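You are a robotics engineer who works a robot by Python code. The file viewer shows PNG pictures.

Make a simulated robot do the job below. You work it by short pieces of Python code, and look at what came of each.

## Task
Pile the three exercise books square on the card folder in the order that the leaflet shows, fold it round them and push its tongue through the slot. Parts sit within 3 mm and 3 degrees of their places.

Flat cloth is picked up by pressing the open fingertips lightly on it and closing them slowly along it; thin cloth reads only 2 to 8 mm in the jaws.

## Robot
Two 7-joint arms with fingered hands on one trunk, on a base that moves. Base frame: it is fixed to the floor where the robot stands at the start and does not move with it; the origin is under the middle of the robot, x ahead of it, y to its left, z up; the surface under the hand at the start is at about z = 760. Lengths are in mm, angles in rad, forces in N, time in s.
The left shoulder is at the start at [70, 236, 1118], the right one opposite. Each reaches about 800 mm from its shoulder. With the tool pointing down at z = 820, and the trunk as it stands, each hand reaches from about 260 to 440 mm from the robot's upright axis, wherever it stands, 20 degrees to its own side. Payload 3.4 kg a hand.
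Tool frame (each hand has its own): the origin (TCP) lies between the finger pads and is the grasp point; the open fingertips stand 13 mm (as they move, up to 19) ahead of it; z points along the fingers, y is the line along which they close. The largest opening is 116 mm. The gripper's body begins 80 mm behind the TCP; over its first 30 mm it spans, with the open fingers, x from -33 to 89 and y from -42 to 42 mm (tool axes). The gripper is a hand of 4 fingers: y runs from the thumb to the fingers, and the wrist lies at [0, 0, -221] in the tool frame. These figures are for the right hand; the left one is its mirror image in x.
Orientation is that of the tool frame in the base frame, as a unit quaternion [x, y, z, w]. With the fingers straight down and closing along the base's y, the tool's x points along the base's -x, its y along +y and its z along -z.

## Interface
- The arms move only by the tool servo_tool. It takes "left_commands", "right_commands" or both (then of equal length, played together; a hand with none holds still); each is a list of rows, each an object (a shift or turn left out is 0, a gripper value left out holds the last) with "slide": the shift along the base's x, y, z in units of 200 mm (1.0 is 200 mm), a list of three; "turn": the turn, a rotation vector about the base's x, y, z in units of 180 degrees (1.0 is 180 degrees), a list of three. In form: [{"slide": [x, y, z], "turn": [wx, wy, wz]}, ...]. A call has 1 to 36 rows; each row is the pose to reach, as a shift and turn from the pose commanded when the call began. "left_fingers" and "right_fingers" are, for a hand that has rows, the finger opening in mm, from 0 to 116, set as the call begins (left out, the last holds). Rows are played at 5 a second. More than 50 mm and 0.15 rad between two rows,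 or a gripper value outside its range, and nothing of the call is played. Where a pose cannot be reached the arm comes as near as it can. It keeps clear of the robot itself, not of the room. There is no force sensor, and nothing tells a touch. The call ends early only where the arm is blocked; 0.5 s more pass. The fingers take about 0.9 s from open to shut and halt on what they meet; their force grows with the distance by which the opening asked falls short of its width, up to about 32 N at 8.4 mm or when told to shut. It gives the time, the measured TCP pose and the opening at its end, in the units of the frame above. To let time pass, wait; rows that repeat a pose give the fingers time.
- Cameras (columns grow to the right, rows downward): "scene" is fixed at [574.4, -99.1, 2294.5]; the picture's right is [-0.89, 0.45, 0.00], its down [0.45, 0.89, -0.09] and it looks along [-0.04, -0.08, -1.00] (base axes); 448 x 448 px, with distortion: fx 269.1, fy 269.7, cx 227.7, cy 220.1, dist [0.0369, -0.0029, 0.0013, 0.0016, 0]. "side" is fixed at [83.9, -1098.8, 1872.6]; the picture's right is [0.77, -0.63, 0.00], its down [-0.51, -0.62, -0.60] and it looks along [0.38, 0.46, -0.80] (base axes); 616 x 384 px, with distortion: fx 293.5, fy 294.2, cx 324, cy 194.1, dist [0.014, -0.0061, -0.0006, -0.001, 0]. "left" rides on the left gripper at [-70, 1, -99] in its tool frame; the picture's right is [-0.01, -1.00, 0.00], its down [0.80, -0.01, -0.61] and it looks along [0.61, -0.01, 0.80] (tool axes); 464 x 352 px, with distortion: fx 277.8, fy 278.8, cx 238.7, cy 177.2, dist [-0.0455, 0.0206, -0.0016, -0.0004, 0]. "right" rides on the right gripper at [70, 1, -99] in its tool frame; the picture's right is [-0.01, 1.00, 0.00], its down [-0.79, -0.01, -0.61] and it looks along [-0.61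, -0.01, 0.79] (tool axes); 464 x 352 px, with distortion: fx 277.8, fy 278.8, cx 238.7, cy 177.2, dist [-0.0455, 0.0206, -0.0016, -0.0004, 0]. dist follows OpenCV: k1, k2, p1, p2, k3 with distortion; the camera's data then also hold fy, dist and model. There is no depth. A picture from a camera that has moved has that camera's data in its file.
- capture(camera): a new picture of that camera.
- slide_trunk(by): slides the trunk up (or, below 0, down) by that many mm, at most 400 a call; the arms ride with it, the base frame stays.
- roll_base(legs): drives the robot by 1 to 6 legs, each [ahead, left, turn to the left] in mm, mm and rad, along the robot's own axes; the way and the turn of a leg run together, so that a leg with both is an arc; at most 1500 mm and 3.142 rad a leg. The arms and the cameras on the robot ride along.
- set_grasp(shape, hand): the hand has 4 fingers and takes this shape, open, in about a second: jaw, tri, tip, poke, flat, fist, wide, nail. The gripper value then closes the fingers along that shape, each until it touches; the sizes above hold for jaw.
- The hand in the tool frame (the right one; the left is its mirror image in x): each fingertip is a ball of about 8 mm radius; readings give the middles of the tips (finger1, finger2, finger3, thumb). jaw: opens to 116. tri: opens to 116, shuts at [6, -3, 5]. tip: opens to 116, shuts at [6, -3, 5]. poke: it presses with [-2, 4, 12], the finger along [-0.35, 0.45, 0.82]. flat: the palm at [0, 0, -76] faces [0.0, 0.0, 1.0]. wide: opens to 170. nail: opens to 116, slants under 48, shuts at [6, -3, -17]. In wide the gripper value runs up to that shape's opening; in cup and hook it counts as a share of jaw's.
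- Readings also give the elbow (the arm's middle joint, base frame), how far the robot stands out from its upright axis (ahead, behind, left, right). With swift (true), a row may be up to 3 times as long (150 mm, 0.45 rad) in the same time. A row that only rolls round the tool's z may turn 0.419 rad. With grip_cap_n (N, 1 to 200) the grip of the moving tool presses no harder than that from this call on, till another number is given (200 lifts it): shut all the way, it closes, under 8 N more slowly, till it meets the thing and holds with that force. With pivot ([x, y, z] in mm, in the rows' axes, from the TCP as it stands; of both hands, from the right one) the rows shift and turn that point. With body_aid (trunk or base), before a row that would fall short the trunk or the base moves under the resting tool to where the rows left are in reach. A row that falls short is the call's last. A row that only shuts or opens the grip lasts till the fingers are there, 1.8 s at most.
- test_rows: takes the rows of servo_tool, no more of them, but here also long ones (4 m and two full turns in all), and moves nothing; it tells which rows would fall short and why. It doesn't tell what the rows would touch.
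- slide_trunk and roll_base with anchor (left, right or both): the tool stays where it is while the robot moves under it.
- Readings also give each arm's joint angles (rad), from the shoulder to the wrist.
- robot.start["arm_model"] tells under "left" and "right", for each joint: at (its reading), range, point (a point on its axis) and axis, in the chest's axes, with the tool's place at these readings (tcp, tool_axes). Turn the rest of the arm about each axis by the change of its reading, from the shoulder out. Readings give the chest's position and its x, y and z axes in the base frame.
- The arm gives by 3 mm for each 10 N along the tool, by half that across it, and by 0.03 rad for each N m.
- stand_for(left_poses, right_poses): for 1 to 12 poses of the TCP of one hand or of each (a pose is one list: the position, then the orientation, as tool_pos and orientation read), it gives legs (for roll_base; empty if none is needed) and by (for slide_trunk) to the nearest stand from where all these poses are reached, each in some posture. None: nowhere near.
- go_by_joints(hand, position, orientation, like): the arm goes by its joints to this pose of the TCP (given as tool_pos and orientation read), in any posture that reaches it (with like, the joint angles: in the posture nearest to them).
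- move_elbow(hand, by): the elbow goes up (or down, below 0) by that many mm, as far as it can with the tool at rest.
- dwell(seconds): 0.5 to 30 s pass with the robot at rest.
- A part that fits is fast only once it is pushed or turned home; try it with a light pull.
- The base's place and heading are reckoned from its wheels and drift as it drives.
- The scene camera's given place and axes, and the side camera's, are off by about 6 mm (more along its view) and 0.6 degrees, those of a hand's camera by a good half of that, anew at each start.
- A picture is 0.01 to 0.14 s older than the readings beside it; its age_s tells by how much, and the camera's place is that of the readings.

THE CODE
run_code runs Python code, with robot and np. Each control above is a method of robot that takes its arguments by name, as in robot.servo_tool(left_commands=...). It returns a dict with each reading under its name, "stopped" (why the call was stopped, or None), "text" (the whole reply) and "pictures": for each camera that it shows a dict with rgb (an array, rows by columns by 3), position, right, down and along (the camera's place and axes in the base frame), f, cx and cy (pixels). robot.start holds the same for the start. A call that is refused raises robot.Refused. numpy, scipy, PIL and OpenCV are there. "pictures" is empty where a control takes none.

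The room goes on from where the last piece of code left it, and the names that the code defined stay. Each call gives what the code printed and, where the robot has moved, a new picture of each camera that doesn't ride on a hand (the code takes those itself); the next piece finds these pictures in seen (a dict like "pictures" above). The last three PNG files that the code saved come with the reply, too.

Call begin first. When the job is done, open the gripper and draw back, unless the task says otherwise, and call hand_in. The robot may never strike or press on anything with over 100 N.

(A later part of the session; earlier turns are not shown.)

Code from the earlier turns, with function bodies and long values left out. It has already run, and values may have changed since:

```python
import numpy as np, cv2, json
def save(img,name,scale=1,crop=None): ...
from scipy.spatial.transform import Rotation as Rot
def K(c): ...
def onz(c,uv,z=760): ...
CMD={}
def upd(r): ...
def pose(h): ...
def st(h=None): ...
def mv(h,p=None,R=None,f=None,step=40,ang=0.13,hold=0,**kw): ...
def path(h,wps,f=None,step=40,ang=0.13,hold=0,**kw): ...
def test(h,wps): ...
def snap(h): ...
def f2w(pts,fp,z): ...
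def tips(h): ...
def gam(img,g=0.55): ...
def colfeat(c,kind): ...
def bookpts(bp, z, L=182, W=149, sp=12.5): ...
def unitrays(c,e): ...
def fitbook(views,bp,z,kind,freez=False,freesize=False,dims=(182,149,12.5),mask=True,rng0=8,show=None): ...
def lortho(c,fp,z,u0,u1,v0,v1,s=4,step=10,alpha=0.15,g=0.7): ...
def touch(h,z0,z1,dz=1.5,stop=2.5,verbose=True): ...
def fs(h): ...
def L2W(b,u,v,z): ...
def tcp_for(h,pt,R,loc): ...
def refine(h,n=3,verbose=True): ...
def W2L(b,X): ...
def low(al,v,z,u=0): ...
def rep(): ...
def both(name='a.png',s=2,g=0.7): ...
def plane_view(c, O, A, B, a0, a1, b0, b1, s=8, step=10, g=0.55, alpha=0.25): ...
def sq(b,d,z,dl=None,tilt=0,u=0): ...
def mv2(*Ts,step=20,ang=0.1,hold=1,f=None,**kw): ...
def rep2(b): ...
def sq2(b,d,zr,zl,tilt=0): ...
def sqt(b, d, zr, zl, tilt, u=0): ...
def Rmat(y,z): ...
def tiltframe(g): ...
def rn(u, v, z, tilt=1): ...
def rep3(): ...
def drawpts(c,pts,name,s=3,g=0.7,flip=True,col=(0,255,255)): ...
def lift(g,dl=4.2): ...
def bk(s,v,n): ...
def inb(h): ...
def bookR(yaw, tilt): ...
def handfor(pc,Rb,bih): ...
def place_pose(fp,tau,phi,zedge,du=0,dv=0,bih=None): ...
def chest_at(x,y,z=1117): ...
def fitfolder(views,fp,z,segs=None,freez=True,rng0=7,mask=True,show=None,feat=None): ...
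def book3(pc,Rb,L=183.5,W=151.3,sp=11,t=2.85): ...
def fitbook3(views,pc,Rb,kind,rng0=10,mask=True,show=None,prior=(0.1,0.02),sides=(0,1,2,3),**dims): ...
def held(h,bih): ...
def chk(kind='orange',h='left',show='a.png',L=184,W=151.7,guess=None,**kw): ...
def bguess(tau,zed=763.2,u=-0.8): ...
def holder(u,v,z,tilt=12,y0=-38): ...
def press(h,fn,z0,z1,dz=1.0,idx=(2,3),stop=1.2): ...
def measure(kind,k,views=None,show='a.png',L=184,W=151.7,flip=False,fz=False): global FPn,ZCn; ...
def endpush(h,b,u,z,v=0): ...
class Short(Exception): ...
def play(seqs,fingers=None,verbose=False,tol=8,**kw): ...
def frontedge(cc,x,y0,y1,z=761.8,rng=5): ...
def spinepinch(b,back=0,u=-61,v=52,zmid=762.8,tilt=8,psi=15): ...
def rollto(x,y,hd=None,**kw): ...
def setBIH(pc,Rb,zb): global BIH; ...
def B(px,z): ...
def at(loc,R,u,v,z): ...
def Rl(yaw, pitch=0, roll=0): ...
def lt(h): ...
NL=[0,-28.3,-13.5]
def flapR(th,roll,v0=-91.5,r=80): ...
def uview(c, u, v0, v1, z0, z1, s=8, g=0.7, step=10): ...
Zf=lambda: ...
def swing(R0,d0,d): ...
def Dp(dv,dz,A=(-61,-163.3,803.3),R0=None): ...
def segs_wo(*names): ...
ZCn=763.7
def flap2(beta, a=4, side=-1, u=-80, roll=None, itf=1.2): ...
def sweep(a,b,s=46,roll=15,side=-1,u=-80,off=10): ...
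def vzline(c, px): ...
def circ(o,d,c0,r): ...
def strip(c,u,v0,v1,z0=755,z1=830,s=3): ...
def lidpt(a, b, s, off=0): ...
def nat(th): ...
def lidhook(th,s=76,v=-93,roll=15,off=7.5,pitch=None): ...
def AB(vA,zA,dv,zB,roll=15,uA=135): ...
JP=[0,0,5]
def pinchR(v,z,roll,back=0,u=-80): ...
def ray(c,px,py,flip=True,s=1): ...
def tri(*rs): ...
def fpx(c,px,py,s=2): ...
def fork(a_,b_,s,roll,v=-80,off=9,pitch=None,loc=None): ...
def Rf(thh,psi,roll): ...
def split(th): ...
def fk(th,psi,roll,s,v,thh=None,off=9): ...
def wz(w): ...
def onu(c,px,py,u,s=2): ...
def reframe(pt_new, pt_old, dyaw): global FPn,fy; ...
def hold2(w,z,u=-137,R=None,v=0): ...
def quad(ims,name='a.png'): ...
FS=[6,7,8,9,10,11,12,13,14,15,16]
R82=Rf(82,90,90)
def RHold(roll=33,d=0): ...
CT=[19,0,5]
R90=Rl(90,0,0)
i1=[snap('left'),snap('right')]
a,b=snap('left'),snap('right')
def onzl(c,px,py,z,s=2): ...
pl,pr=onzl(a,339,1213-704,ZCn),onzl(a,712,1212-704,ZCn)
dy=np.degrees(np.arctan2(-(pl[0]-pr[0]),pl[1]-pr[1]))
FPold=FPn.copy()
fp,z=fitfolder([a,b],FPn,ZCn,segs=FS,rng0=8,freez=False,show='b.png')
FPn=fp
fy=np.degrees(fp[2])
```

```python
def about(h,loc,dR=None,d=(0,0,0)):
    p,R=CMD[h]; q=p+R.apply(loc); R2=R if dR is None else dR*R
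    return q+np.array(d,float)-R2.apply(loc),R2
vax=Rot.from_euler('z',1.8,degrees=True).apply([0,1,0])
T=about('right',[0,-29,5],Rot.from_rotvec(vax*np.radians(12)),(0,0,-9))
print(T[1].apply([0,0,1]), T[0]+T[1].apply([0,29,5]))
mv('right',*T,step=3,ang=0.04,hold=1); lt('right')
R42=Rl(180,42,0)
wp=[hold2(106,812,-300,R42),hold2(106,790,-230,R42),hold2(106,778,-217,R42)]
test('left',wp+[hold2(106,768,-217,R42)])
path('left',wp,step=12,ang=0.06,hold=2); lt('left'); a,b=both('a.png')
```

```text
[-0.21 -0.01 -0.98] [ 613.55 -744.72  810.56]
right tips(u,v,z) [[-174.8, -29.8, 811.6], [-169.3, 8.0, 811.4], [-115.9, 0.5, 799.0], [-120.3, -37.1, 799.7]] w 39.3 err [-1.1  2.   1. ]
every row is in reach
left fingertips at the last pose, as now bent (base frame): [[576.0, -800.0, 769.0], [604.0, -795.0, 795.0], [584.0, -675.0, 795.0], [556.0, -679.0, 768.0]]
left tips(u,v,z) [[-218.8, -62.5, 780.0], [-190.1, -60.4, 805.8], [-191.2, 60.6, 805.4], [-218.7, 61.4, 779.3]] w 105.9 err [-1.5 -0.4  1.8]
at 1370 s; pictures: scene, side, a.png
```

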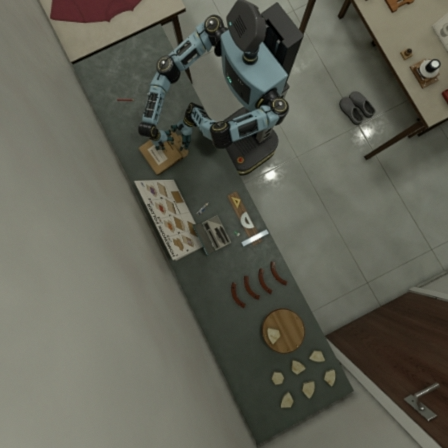

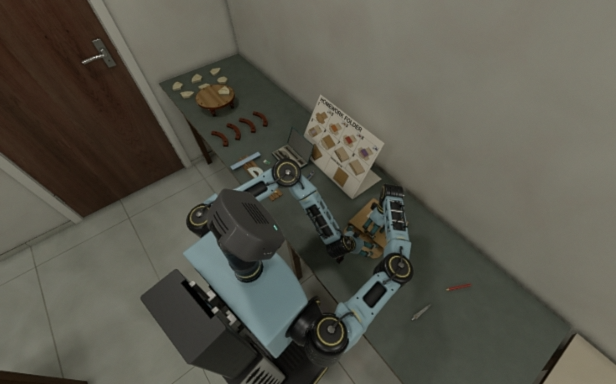

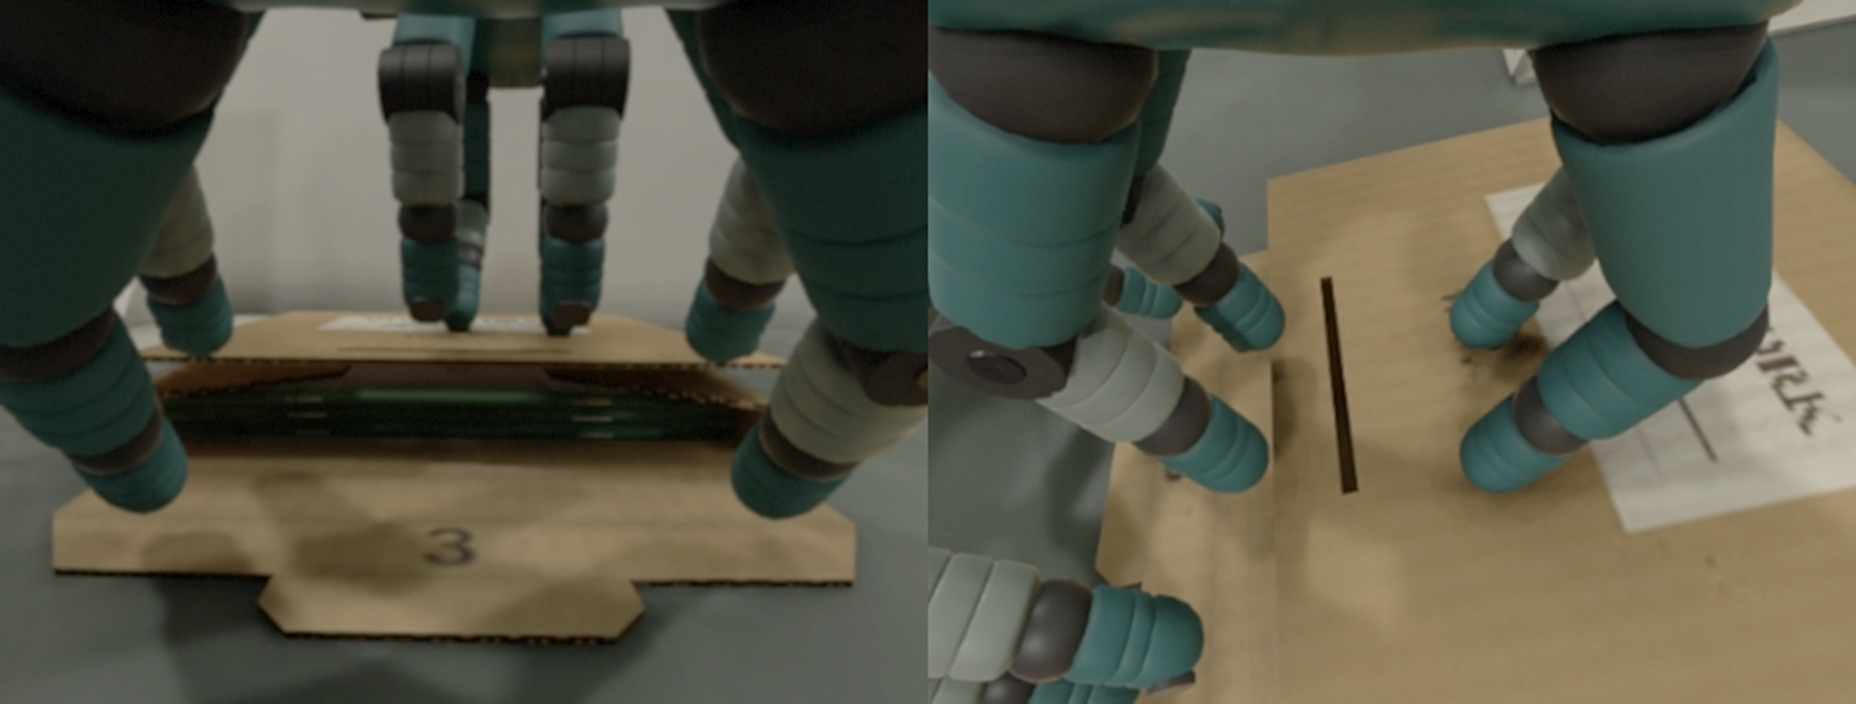

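```python
mv('left',*hold2(106,766.5,-215,R42),step=3,hold=2); lt('left')
FP0=FPn.copy()
yt=np.radians(3.0); FPt=np.array([637+88*np.cos(yt),-745+88*np.sin(yt),yt])
seq=[]
for t in np.linspace(0,1,19)[1:]:
    FPn=FP0+(FPt-FP0)*t; fy=np.degrees(FPn[2]); seq.append(hold2(106,766.5,-215,Rl(180,42,0)))
R42=Rl(180,42,0)
r=test('left',seq[2::3])
if 'every row is in reach' in r['text']:
    play({'left':seq+[seq[-1]]*2}); lt('left'); lt('right')
    a,b=both('a.png')
    fp,z=fitfolder([a,b],FPn,ZCn,segs=FS,rng0=8,freez=False); print(fp[:2]-FPn[:2],np.degrees(fp[2])-fy)
```

```text
left tips(u,v,z) [[-217.6, -63.7, 769.0], [-188.8, -61.9, 795.3], [-189.6, 59.1, 794.7], [-216.6, 60.6, 770.1]] w 105.4 err [-1.8 -1.9  2.6]
every row is in reach
left fingertips at the last pose, as now bent (base frame): [[512.0, -814.0, 768.0], [540.0, -812.0, 793.0], [534.0, -690.0, 793.0], [506.0, -690.0, 768.0]]
left tips(u,v,z) [[-216.4, -60.5, 767.1], [-188.2, -60.6, 793.8], [-188.4, 60.4, 793.7], [-215.7, 61.0, 768.7]] w 106.6 err [-1.2 -0.2  1.5]
right tips(u,v,z) [[-112.1, -15.9, 811.8], [-111.0, 22.2, 811.5], [-56.9, 20.2, 799.8], [-57.2, -16.9, 799.7]] w 39.7 err [-1.3  1.7  1.1]
folder [ 728.68 -742.11] yaw 0.14 z 763.7 n 6 med 0.26
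[ 3.8  -1.72] -2.8622384745498675
at 1376 s; pictures: scene, side, a.png
```

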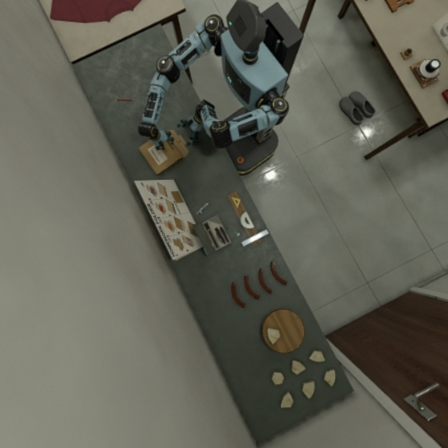

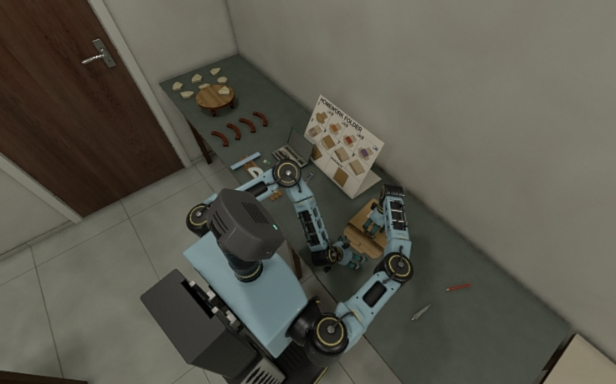

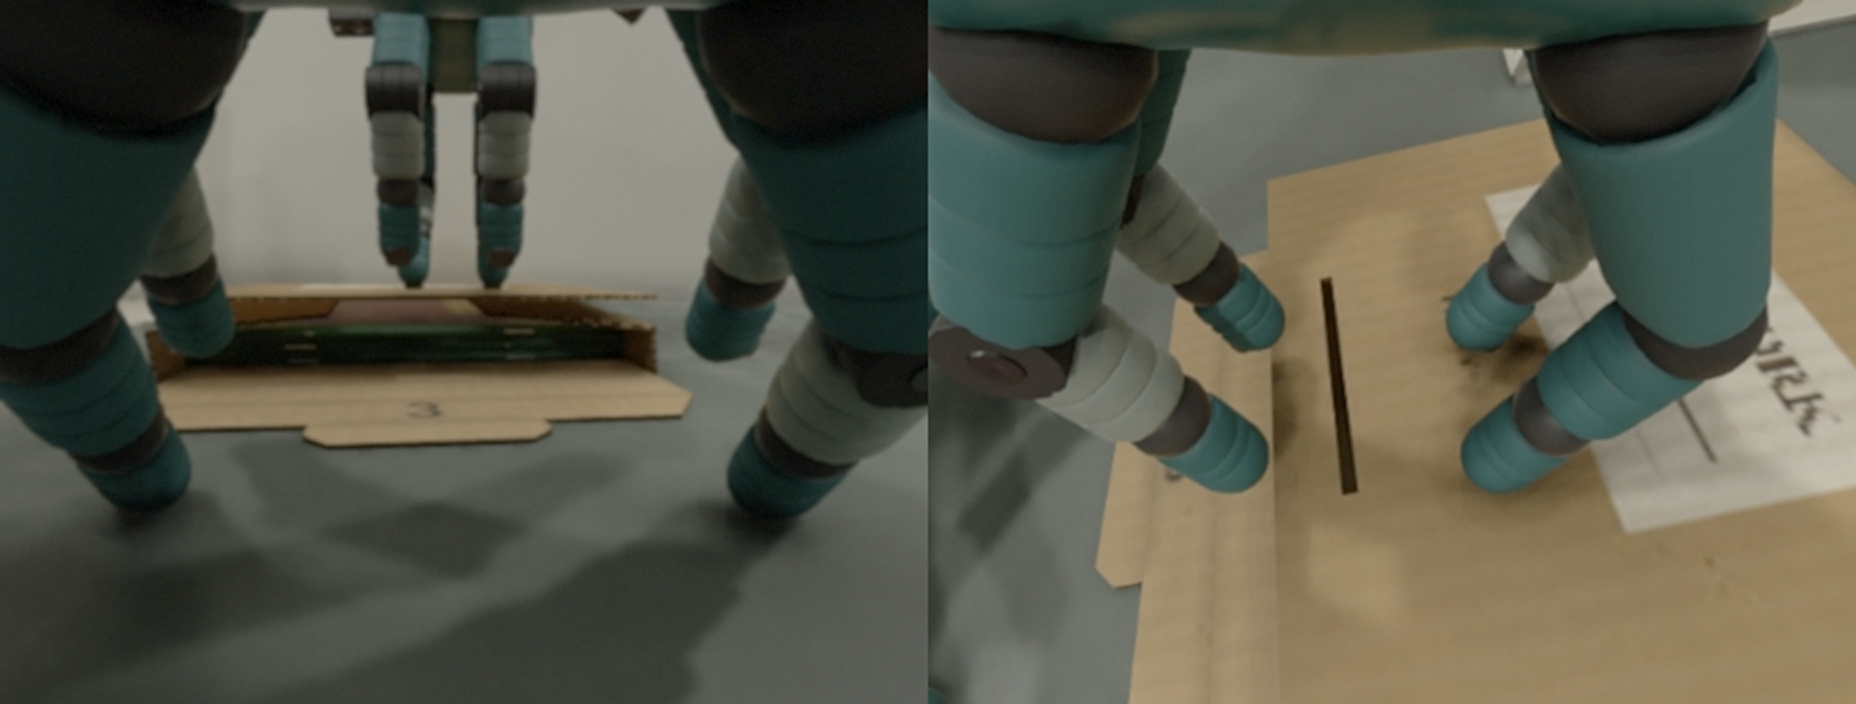

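```python
FPn=FP0.copy(); fy=np.degrees(FPn[2]); R42=Rl(180,42,0)
p,R=CMD['left']; mv('left',p+[0,0,12],step=6)
path('left',[hold2(106,778,-235,R42),hold2(106,777,-213,R42)],step=12,ang=0.06,hold=1); refine('left'); lt('left')
for z in (769,766,763):
    mv('left',*hold2(106,z,-213,R42),step=3,hold=1); lt('left')
def dragseq(t0,t1,n):
    global FPn,fy
    seq=[]
    for t in np.linspace(t0,t1,n+1)[1:]:
        FPn=FP0+(FPt-FP0)*t; fy=np.degrees(FPn[2]); seq.append(hold2(106,763,-213,Rl(180,42,0)))
    return seq
seq=dragseq(0,0.2,4); play({'left':seq+[seq[-1]]}); lt('left')
a,b=both('a.png')
fp,z=fitfolder([a],FPn,ZCn,segs=FS,rng0=14,freez=False); print(fp[:2]-FPn[:2],np.degrees(fp[2])-fy)
```

```text
offset [-1.2  -1.37  1.32] sd [0.61 0.8  0.59] rot [-0.14 -0.01  0.02]
left tips(u,v,z) [[-214.9, -62.1, 778.1], [-186.8, -62.0, 804.9], [-187.3, 59.0, 804.2], [-215.3, 58.9, 778.3]] w 103.6 err [-0.4 -0.6  0.4]
left tips(u,v,z) [[-212.7, -60.0, 769.0], [-184.6, -59.9, 795.8], [-185.3, 61.1, 795.0], [-211.3, 62.9, 769.2]] w 106.7 err [0.1 0.5 0.6]
left tips(u,v,z) [[-212.1, -61.8, 769.6], [-183.7, -60.3, 795.3], [-184.3, 60.7, 794.8], [-211.4, 61.1, 770.6]] w 104.5 err [1.1 0.3 3.2]
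left tips(u,v,z) [[-212.1, -62.0, 769.6], [-183.8, -60.3, 795.2], [-184.5, 60.7, 794.4], [-211.5, 60.9, 770.2]] w 104.4 err [1.  0.2 6. ]
!! off left [4.59 0.87 6.69] 0.7
[] None
Traceback (most recent call last):
  File "code212", line 12, in <module>
    seq=dragseq(0,0.2,4); play({'left':seq+[seq[-1]]}); lt('left')
                          ~~~~^^^^^^^^^^^^^^^^^^^^^^^^
  File "code84", line 25, in play
    raise Short(str(msg))
Short: []
at 1385 s; pictures: scene, side
```

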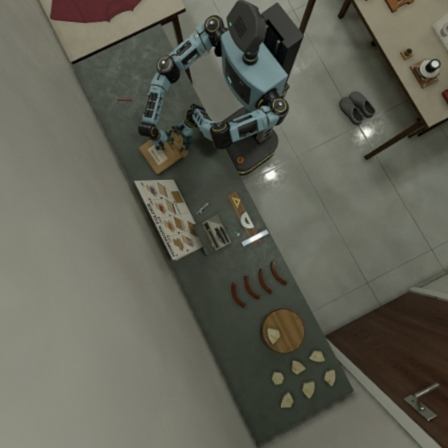

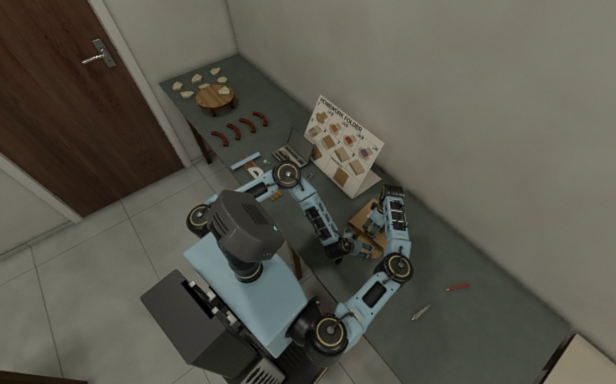

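```python
lt('left'); a,b=both('a.png')
fp,z=fitfolder([a],FP0,ZCn,segs=FS,rng0=20,freez=False); print(fp[:2]-FP0[:2],np.degrees(fp[2]-FP0[2]), 'wanted',FPn[:2]-FP0[:2],np.degrees(FPn[2]-FP0[2]))
```

```text
left tips(u,v,z) [[-208.0, -62.4, 769.2], [-180.0, -60.1, 795.9], [-181.1, 60.9, 795.4], [-207.8, 62.1, 771.3]] w 105.5 err [4.6 0.9 6.7]
folder [ 780.28 -700.41] yaw 10.03 z 763.7 n 40 med 0.61
[-1.05  2.87] 0.39361677091658753 wanted [-11.29  -7.42] -1.326768648038694
at 1385 s; pictures: a.png
```

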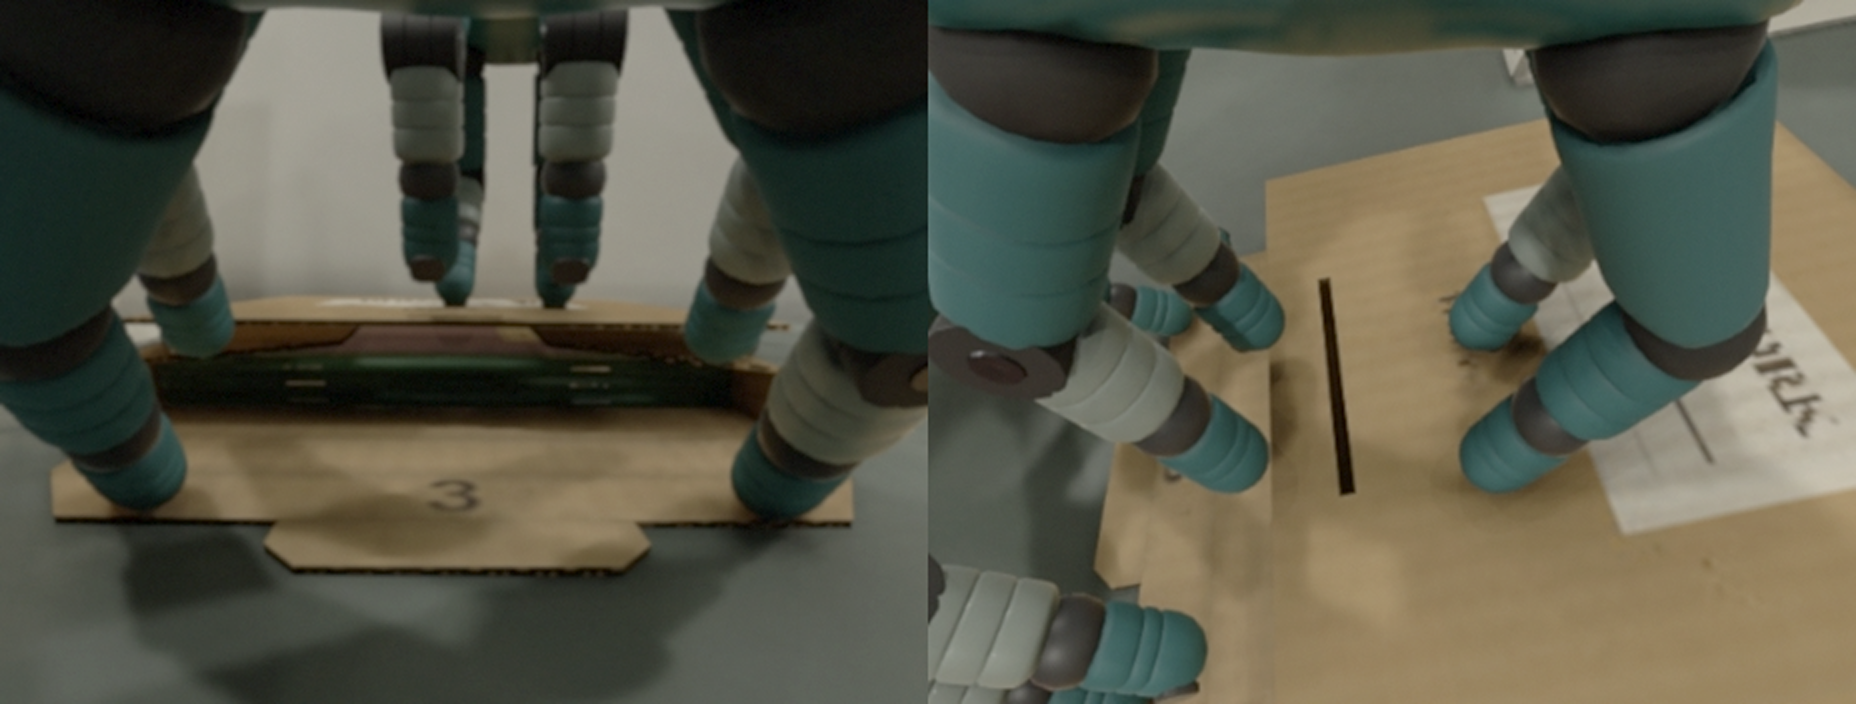

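```python
FPn=FP0.copy(); fy=np.degrees(FPn[2]); R42=Rl(180,42,0)
mv('left',*hold2(106,765,-218,R42),step=3,hold=1,tol=12); lt('left')
p,R=CMD['right']; eu=np.array([np.cos(FPn[2]),np.sin(FPn[2]),0])
wp=[(p+[0,0,-2],R),(p+eu*45+[0,0,-2],R),at(CT,RHold(15),-92,-55,799),at(CT,RHold(33),-88,-66,798)]
r=test('right',wp+[at(CT,RHold(33),-88,-66,789)])
if 'every row is in reach' in r['text']:
    path('right',wp,step=6,ang=0.05,hold=1); lt('right'); lt('left'); a,b=both('a.png'); st()
```

```text
left tips(u,v,z) [[-218.6, -62.7, 768.7], [-190.8, -61.0, 794.7], [-190.1, 60.0, 795.0], [-218.5, 61.3, 769.0]] w 105.0 err [-0.3 -0.4  4.1]
right hand would fall short: row 2 (row 2: the arm is stretched; short by 13.0 mm and 0.0 rad; another posture of the arm reaches the last pose; with body_aid the robot looks for a place from which the rows are in reach)
right fingertips at the last pose, as now bent (base frame): [[678.0, -787.0, 791.0], [672.0, -755.0, 811.0], [728.0, -746.0, 811.0], [733.0, -777.0, 790.0]]
at 1387 s; pictures: scene, side
```

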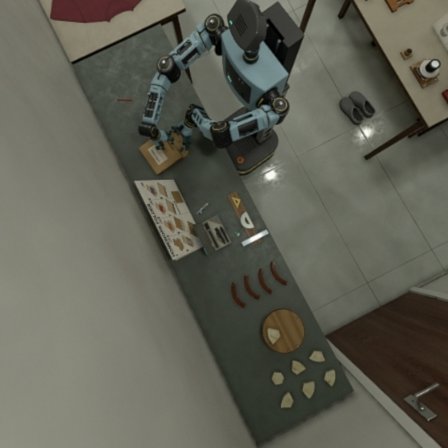

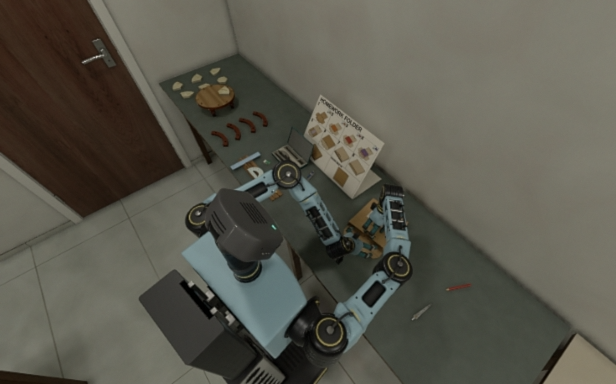

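```python
wp=[(p+[0,0,-2],R),at(CT,Rl(90,-6,3),-130,-38,801),at(CT,Rl(90,-2,15),-108,-52,799),at(CT,RHold(33),-88,-66,798)]
r=test('right',wp+[at(CT,RHold(33),-88,-66,789)])
if 'every row is in reach' in r['text']:
    path('right',wp,step=6,ang=0.05,hold=1); lt('right'); lt('left'); a,b=both('a.png'); st()
```

```text
every row is in reach
right fingertips at the last pose, as now bent (base frame): [[678.0, -787.0, 791.0], [672.0, -755.0, 811.0], [728.0, -746.0, 811.0], [733.0, -777.0, 790.0]]
right tips(u,v,z) [[-116.3, -63.7, 800.1], [-116.1, -31.7, 820.7], [-60.7, -31.4, 821.2], [-60.5, -62.7, 799.6]] w 39.9 err [-0.7  2.6  2. ]
left tips(u,v,z) [[-218.7, -60.1, 768.8], [-190.7, -59.9, 795.0], [-190.2, 61.1, 794.5], [-217.9, 61.2, 768.5]] w 104.9 err [-0.5  0.5  4. ]
left [ 576.9 -737.4  785. ] x [0.74 0.12 0.67] y [ 0.16 -0.99  0.  ] z [ 0.66  0.11 -0.75] w 104.9 q [ 1.7  -0.1  -2.22  1.68  0.84 -1.16  0.55] el [ 388.8 -522.1 1136.3]
right [ 702.7 -767.5  814.5] x [ 0.15 -0.83 -0.54] y [-0.99 -0.17 -0.  ] z [-0.09  0.54 -0.84] w 39.9 q [ 1.15  0.46 -1.14  0.95  1.66 -1.3  -2.79] el [  457.6 -1037.8  1023.5]
t 1391.8 base [91.6, -769.7, 0.187] chest [92.6, -769.4, 1119.4] out [663.0, 263.0, 295.0, 407.0]
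at 1392 s; pictures: scene, side, a.png
```

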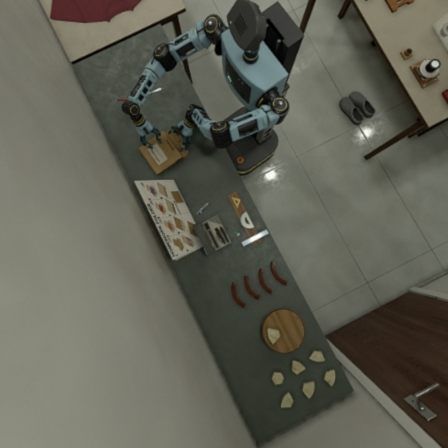

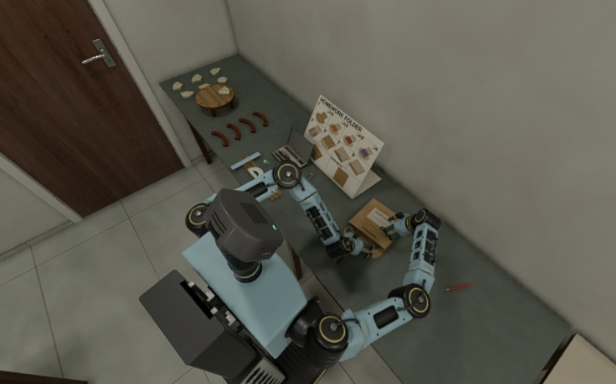

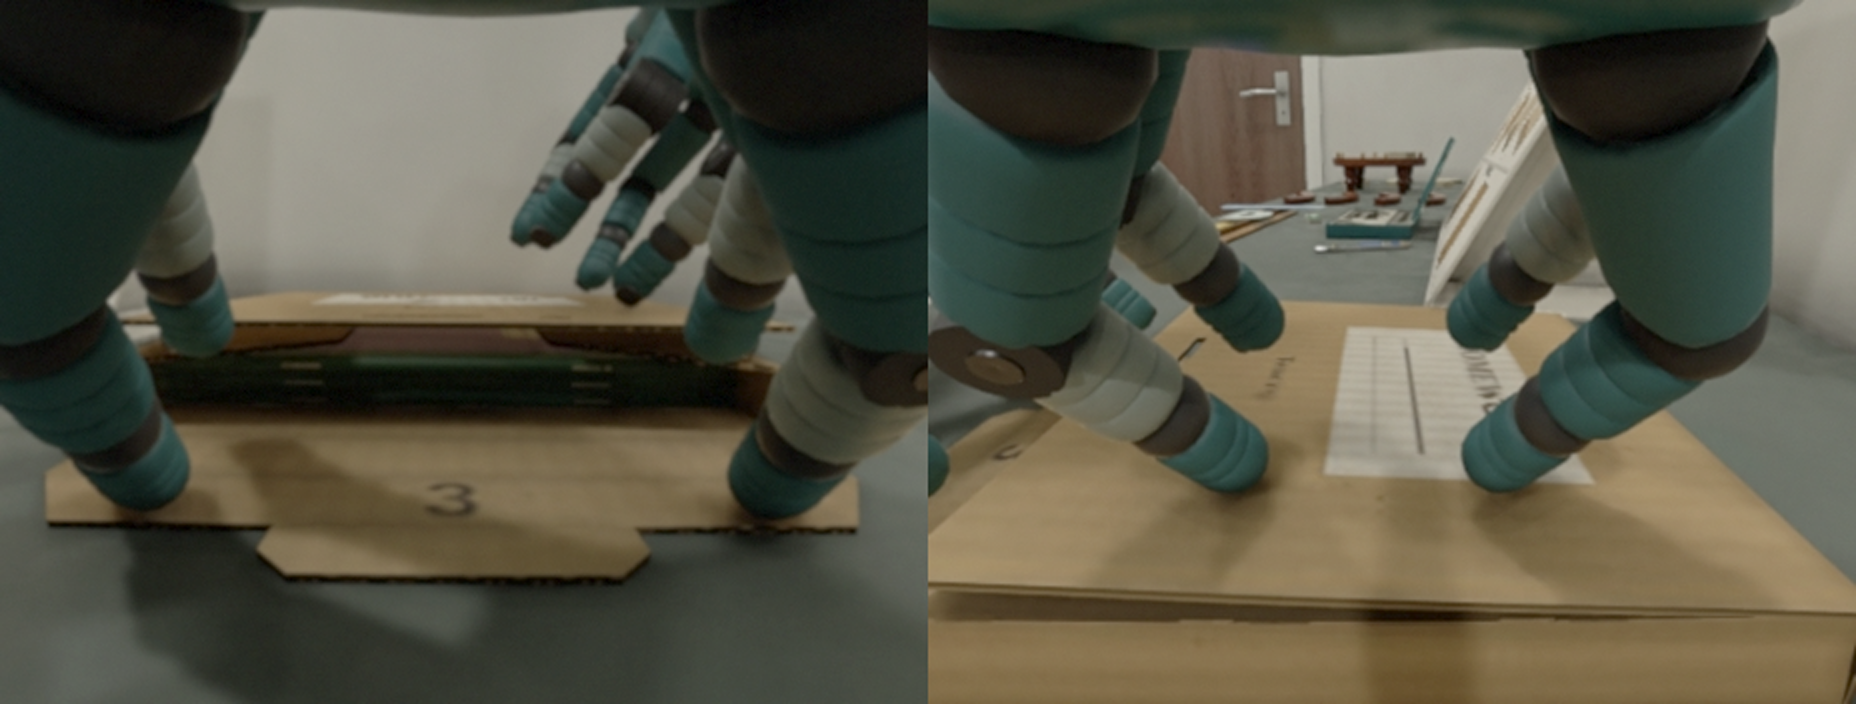

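```python
mv('right',*at(CT,RHold(33),-88,-66,792),step=3,hold=1); lt('right')
mv('right',*at(CT,RHold(33),-88,-66,788),step=2,hold=1,tol=12); lt('right')
mv('left',*hold2(106,800,-225,R42),step=8,hold=0,tol=12)
FL=[0,28.3,-13.5]
def hk(u,z,pitch=20,v=0,roll=0,loc=None): return at(FL if loc is None else loc,Rl(90,pitch,roll),u,v,z)
wp=[at(JP,Rl(170,35,0),-240,10,830),at(JP,Rl(130,25,0),-245,20,835),hk(-270,815)]
r=test('left',wp+[hk(-250,768),hk(-213,788),hk(-230,768,25,75)])
```

```text
right tips(u,v,z) [[-117.2, -65.2, 793.2], [-117.2, -33.4, 814.2], [-61.8, -33.2, 814.7], [-61.7, -64.5, 793.1]] w 39.6 err [-1.6  0.7  1.5]
right tips(u,v,z) [[-117.8, -65.4, 792.6], [-116.9, -33.3, 813.9], [-61.5, -33.3, 814.4], [-60.6, -64.2, 793.9]] w 39.7 err [-1.3  0.7  5.2]
every row is in reach
left fingertips at the last pose, as now bent (base frame): [[518.0, -652.0, 737.0], [523.0, -689.0, 738.0], [632.0, -671.0, 790.0], [626.0, -634.0, 790.0]]
at 1396 s; pictures: scene, side
```

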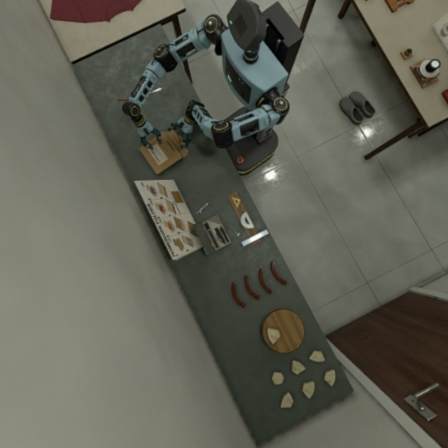

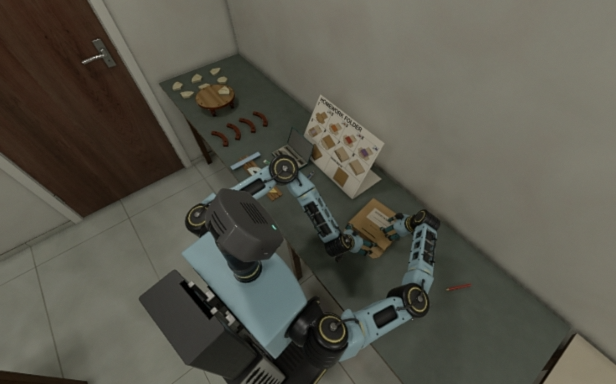

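```python
path('left',wp[:2]+[hk(-270,835)],step=20,ang=0.12,hold=1)
upd(robot.set_grasp(shape='nail',hand='left'))
mv('left',f=47,hold=5,grip_cap_n=200)
p,R=pose('left'); print(R.inv().apply(tips('left')-p).round(1).tolist())
mv('left',*hk(-256,780),step=10,hold=1); refine('left'); mv('left',*hk(-256,776),step=5,hold=1)
lt('left'); lt('right'); a,b=both('a.png'); st()
fp,z=fitfolder([a],FPn,ZCn,segs=FS,rng0=8,freez=False,show='b.png'); print(fp[:2]-FPn[:2],np.degrees(fp[2])-fy)
```

```text
[[-19.7, 27.9, -13.3], [18.9, 27.8, -14.4], [19.6, -27.8, -14.1], [-19.9, -28.2, -14.2]]
offset [0.72 0.34 1.41] sd [0.05 0.05 0.22] rot [-0.28 -0.02  0.04]
left tips(u,v,z) [[-256.7, 19.9, 774.2], [-257.0, -18.7, 775.2], [-204.7, -19.5, 794.2], [-204.4, 20.0, 794.6]] w 46.5 err [-1.1  0.  -1.6]
right tips(u,v,z) [[-115.3, -64.8, 794.3], [-114.6, -32.1, 814.7], [-59.2, -32.0, 815.2], [-58.5, -64.0, 794.5]] w 39.5 err [0.8 2.3 6.1]
left [ 558.6 -740.9  771.4] x [ 0.17 -0.99 -0.  ] y [-0.92 -0.16 -0.35] z [ 0.34  0.06 -0.94] w 46.5 q [ 1.78 -0.1  -2.23  1.54  1.41 -0.93 -1.41] el [ 386.7 -523.3 1158. ]
right [ 704.2 -767.8  808.6] x [ 0.15 -0.83 -0.54] y [-0.99 -0.17 -0.01] z [-0.09  0.53 -0.84] w 39.5 q [ 1.14  0.45 -1.13  0.94  1.66 -1.3  -2.8 ] el [  455.4 -1036.   1022.5]
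t 1406.9 base [91.6, -769.7, 0.187] chest [92.2, -770.0, 1114.8] out [664.0, 263.0, 295.0, 405.0]
folder [ 783.86 -701.71] yaw 9.83 z 763.7 n 39 med 0.23
[2.52 1.57] 0.1917114621782421
at 1407 s; pictures: scene, side, a.png, b.png
```

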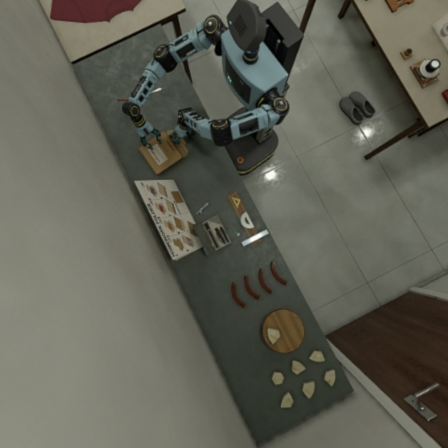

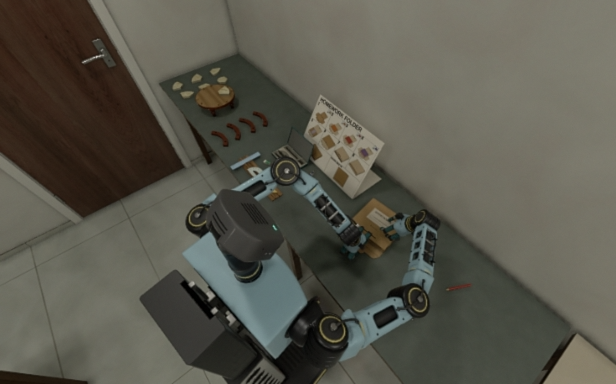

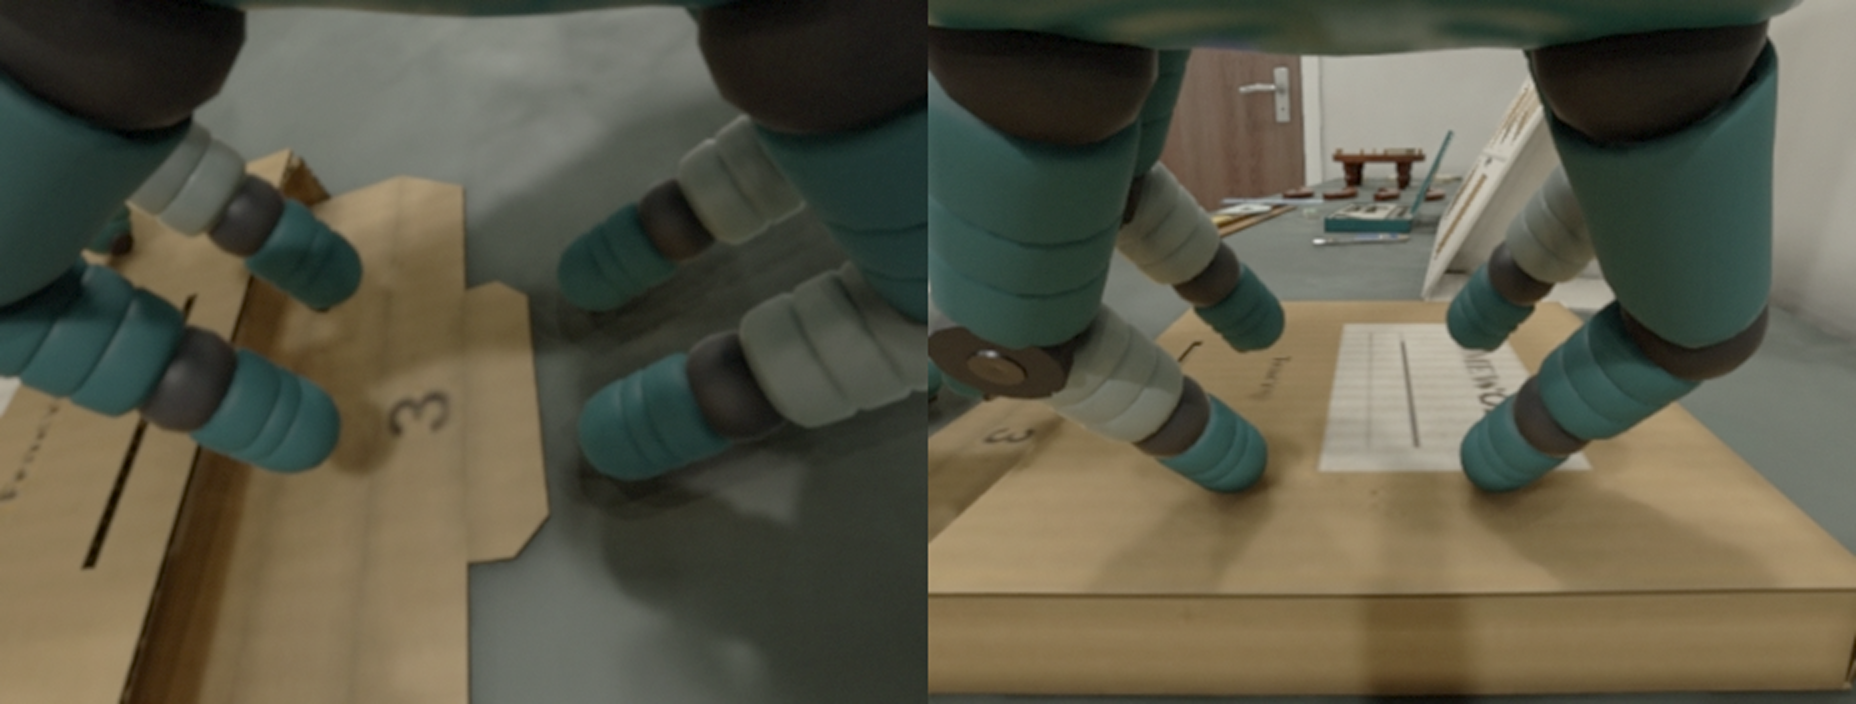

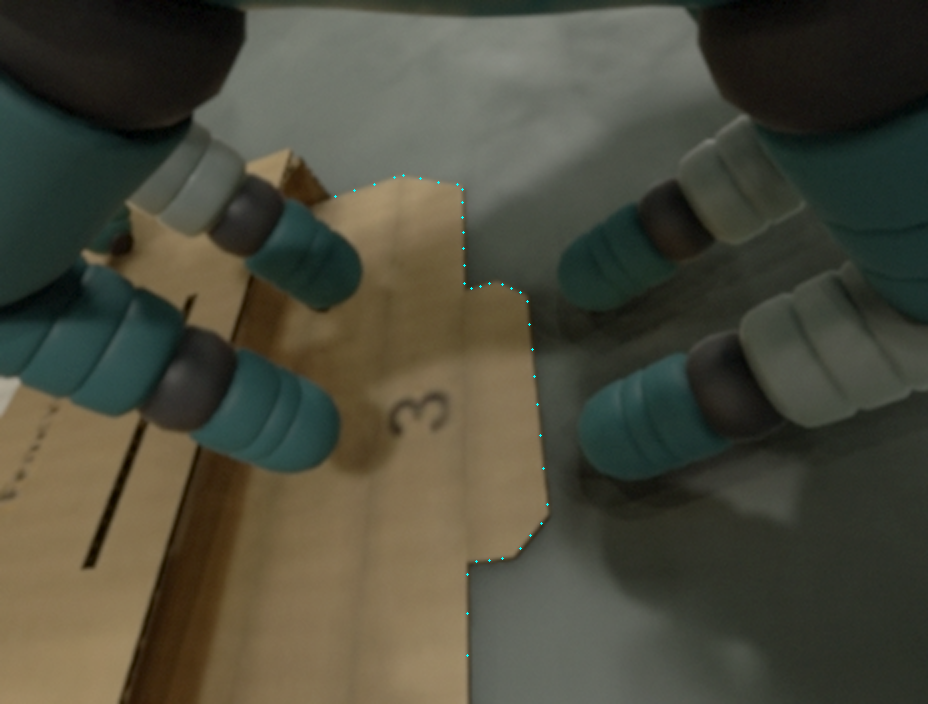

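```python
FPn=fp; fy=np.degrees(fp[2])
for z in (772,769.5,767.5):
    mv('left',*hk(-252,z),step=3,hold=1); lt('left')
ims=[]
for u in (-246,-243,-241):
    mv('left',*hk(u,767.5),step=2,hold=1); lt('left'); ims.append(snap('left'))
ims.append(snap('right')); quad(ims); lt('right')
```

```text
left tips(u,v,z) [[-252.2, 21.3, 769.5], [-252.6, -17.3, 770.5], [-200.3, -18.2, 789.5], [-199.9, 21.3, 789.9]] w 46.5 err [-0.9  1.4 -2.3]
left tips(u,v,z) [[-252.7, 21.5, 767.2], [-252.8, -17.3, 767.6], [-201.0, -18.0, 786.8], [-200.6, 21.5, 787.2]] w 46.0 err [-1.7  1.5 -2.4]
left tips(u,v,z) [[-253.1, 21.5, 766.9], [-253.6, -17.1, 768.5], [-201.3, -17.9, 786.5], [-200.9, 21.6, 786.8]] w 46.0 err [-2.1  1.4 -0.7]
left tips(u,v,z) [[-247.5, 19.3, 768.7], [-247.5, -18.5, 768.9], [-194.9, -19.4, 788.8], [-194.4, 20.1, 789.1]] w 47.0 err [-1.5  0.1  1.7]
left tips(u,v,z) [[-246.0, 18.3, 768.3], [-245.8, -19.6, 767.5], [-192.6, -20.7, 787.4], [-192.1, 18.8, 787.7]] w 46.8 err [-2.  -1.3  0.3]
left tips(u,v,z) [[-244.2, 18.1, 767.5], [-244.7, -19.6, 768.3], [-192.4, -20.7, 787.3], [-191.8, 18.8, 787.6]] w 46.7 err [-3.6 -1.6  0.2]
right tips(u,v,z) [[-117.7, -65.3, 792.3], [-117.5, -33.9, 812.9], [-62.1, -33.9, 813.5], [-61.4, -65.5, 792.1]] w 39.5 err [0.9 1.3 4.3]
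at 1413 s; pictures: scene, side, a.png
```

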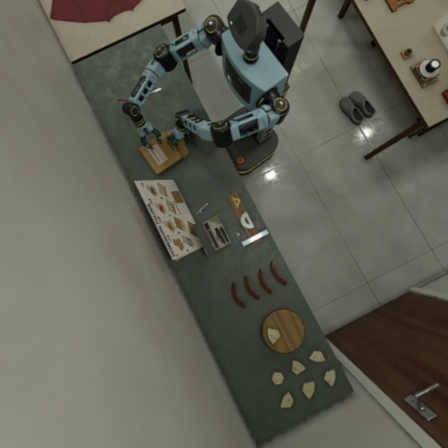

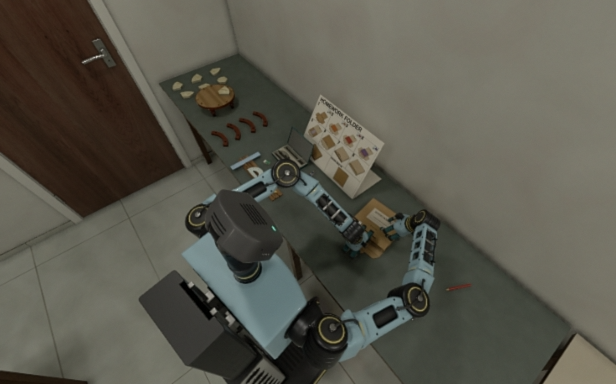

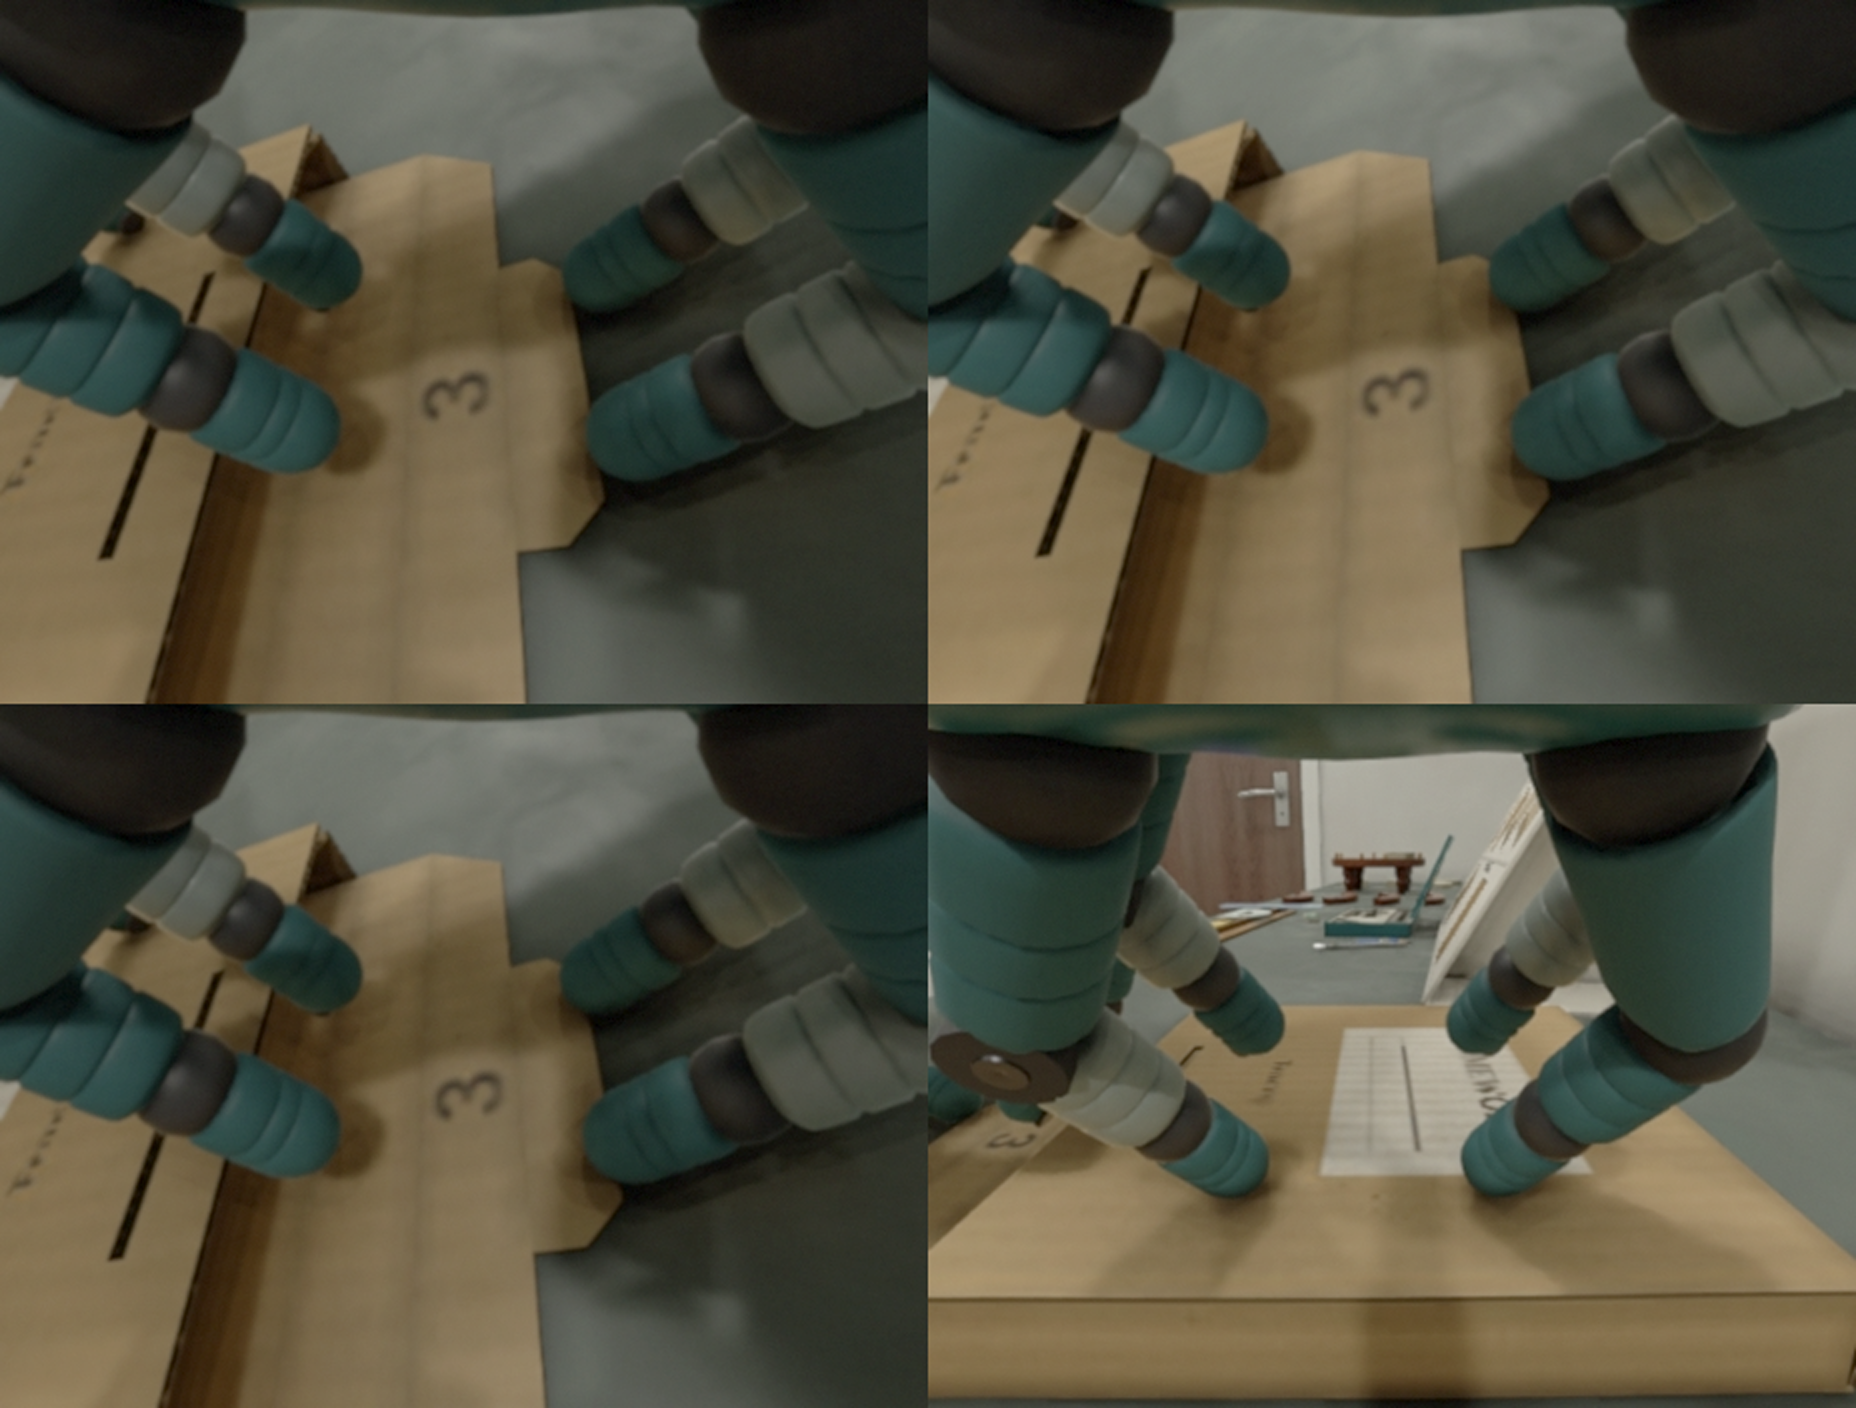

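```python
ims=[]
mv('left',*hk(-240,767.5),step=2,hold=1); lt('left')
for u,z in [(-239.8,771.5),(-238.5,775.5),(-236,780)]:
    mv('left',*hk(u,z),step=1.5,hold=1); lt('left'); ims.append(snap('left'))
ims.append(snap('right')); quad(ims); lt('right')
```

```text
left tips(u,v,z) [[-244.8, 19.4, 768.8], [-244.2, -18.3, 768.8], [-191.2, -19.5, 787.9], [-190.8, 20.0, 788.3]] w 46.8 err [-3.7 -0.5  0.8]
left tips(u,v,z) [[-243.4, 19.6, 769.1], [-243.7, -19.0, 768.0], [-190.5, -19.9, 788.9], [-190.1, 19.6, 789.3]] w 47.4 err [-3.1 -0.7 -2.3]
left tips(u,v,z) [[-241.8, 20.1, 775.1], [-242.1, -17.7, 775.2], [-189.5, -18.8, 793.7], [-189.0, 20.7, 794.1]] w 45.9 err [-3.6  0.4 -1.4]
left tips(u,v,z) [[-240.4, 20.1, 778.8], [-240.8, -18.0, 779.0], [-187.1, -19.0, 798.5], [-186.5, 20.5, 798.9]] w 47.1 err [-3.7  0.2 -1.1]
right tips(u,v,z) [[-118.9, -66.0, 792.4], [-118.8, -34.3, 813.5], [-63.4, -34.5, 814.2], [-62.8, -65.3, 794.2]] w 38.1 err [-0.3  0.6  5. ]
at 1418 s; pictures: scene, side, a.png
```

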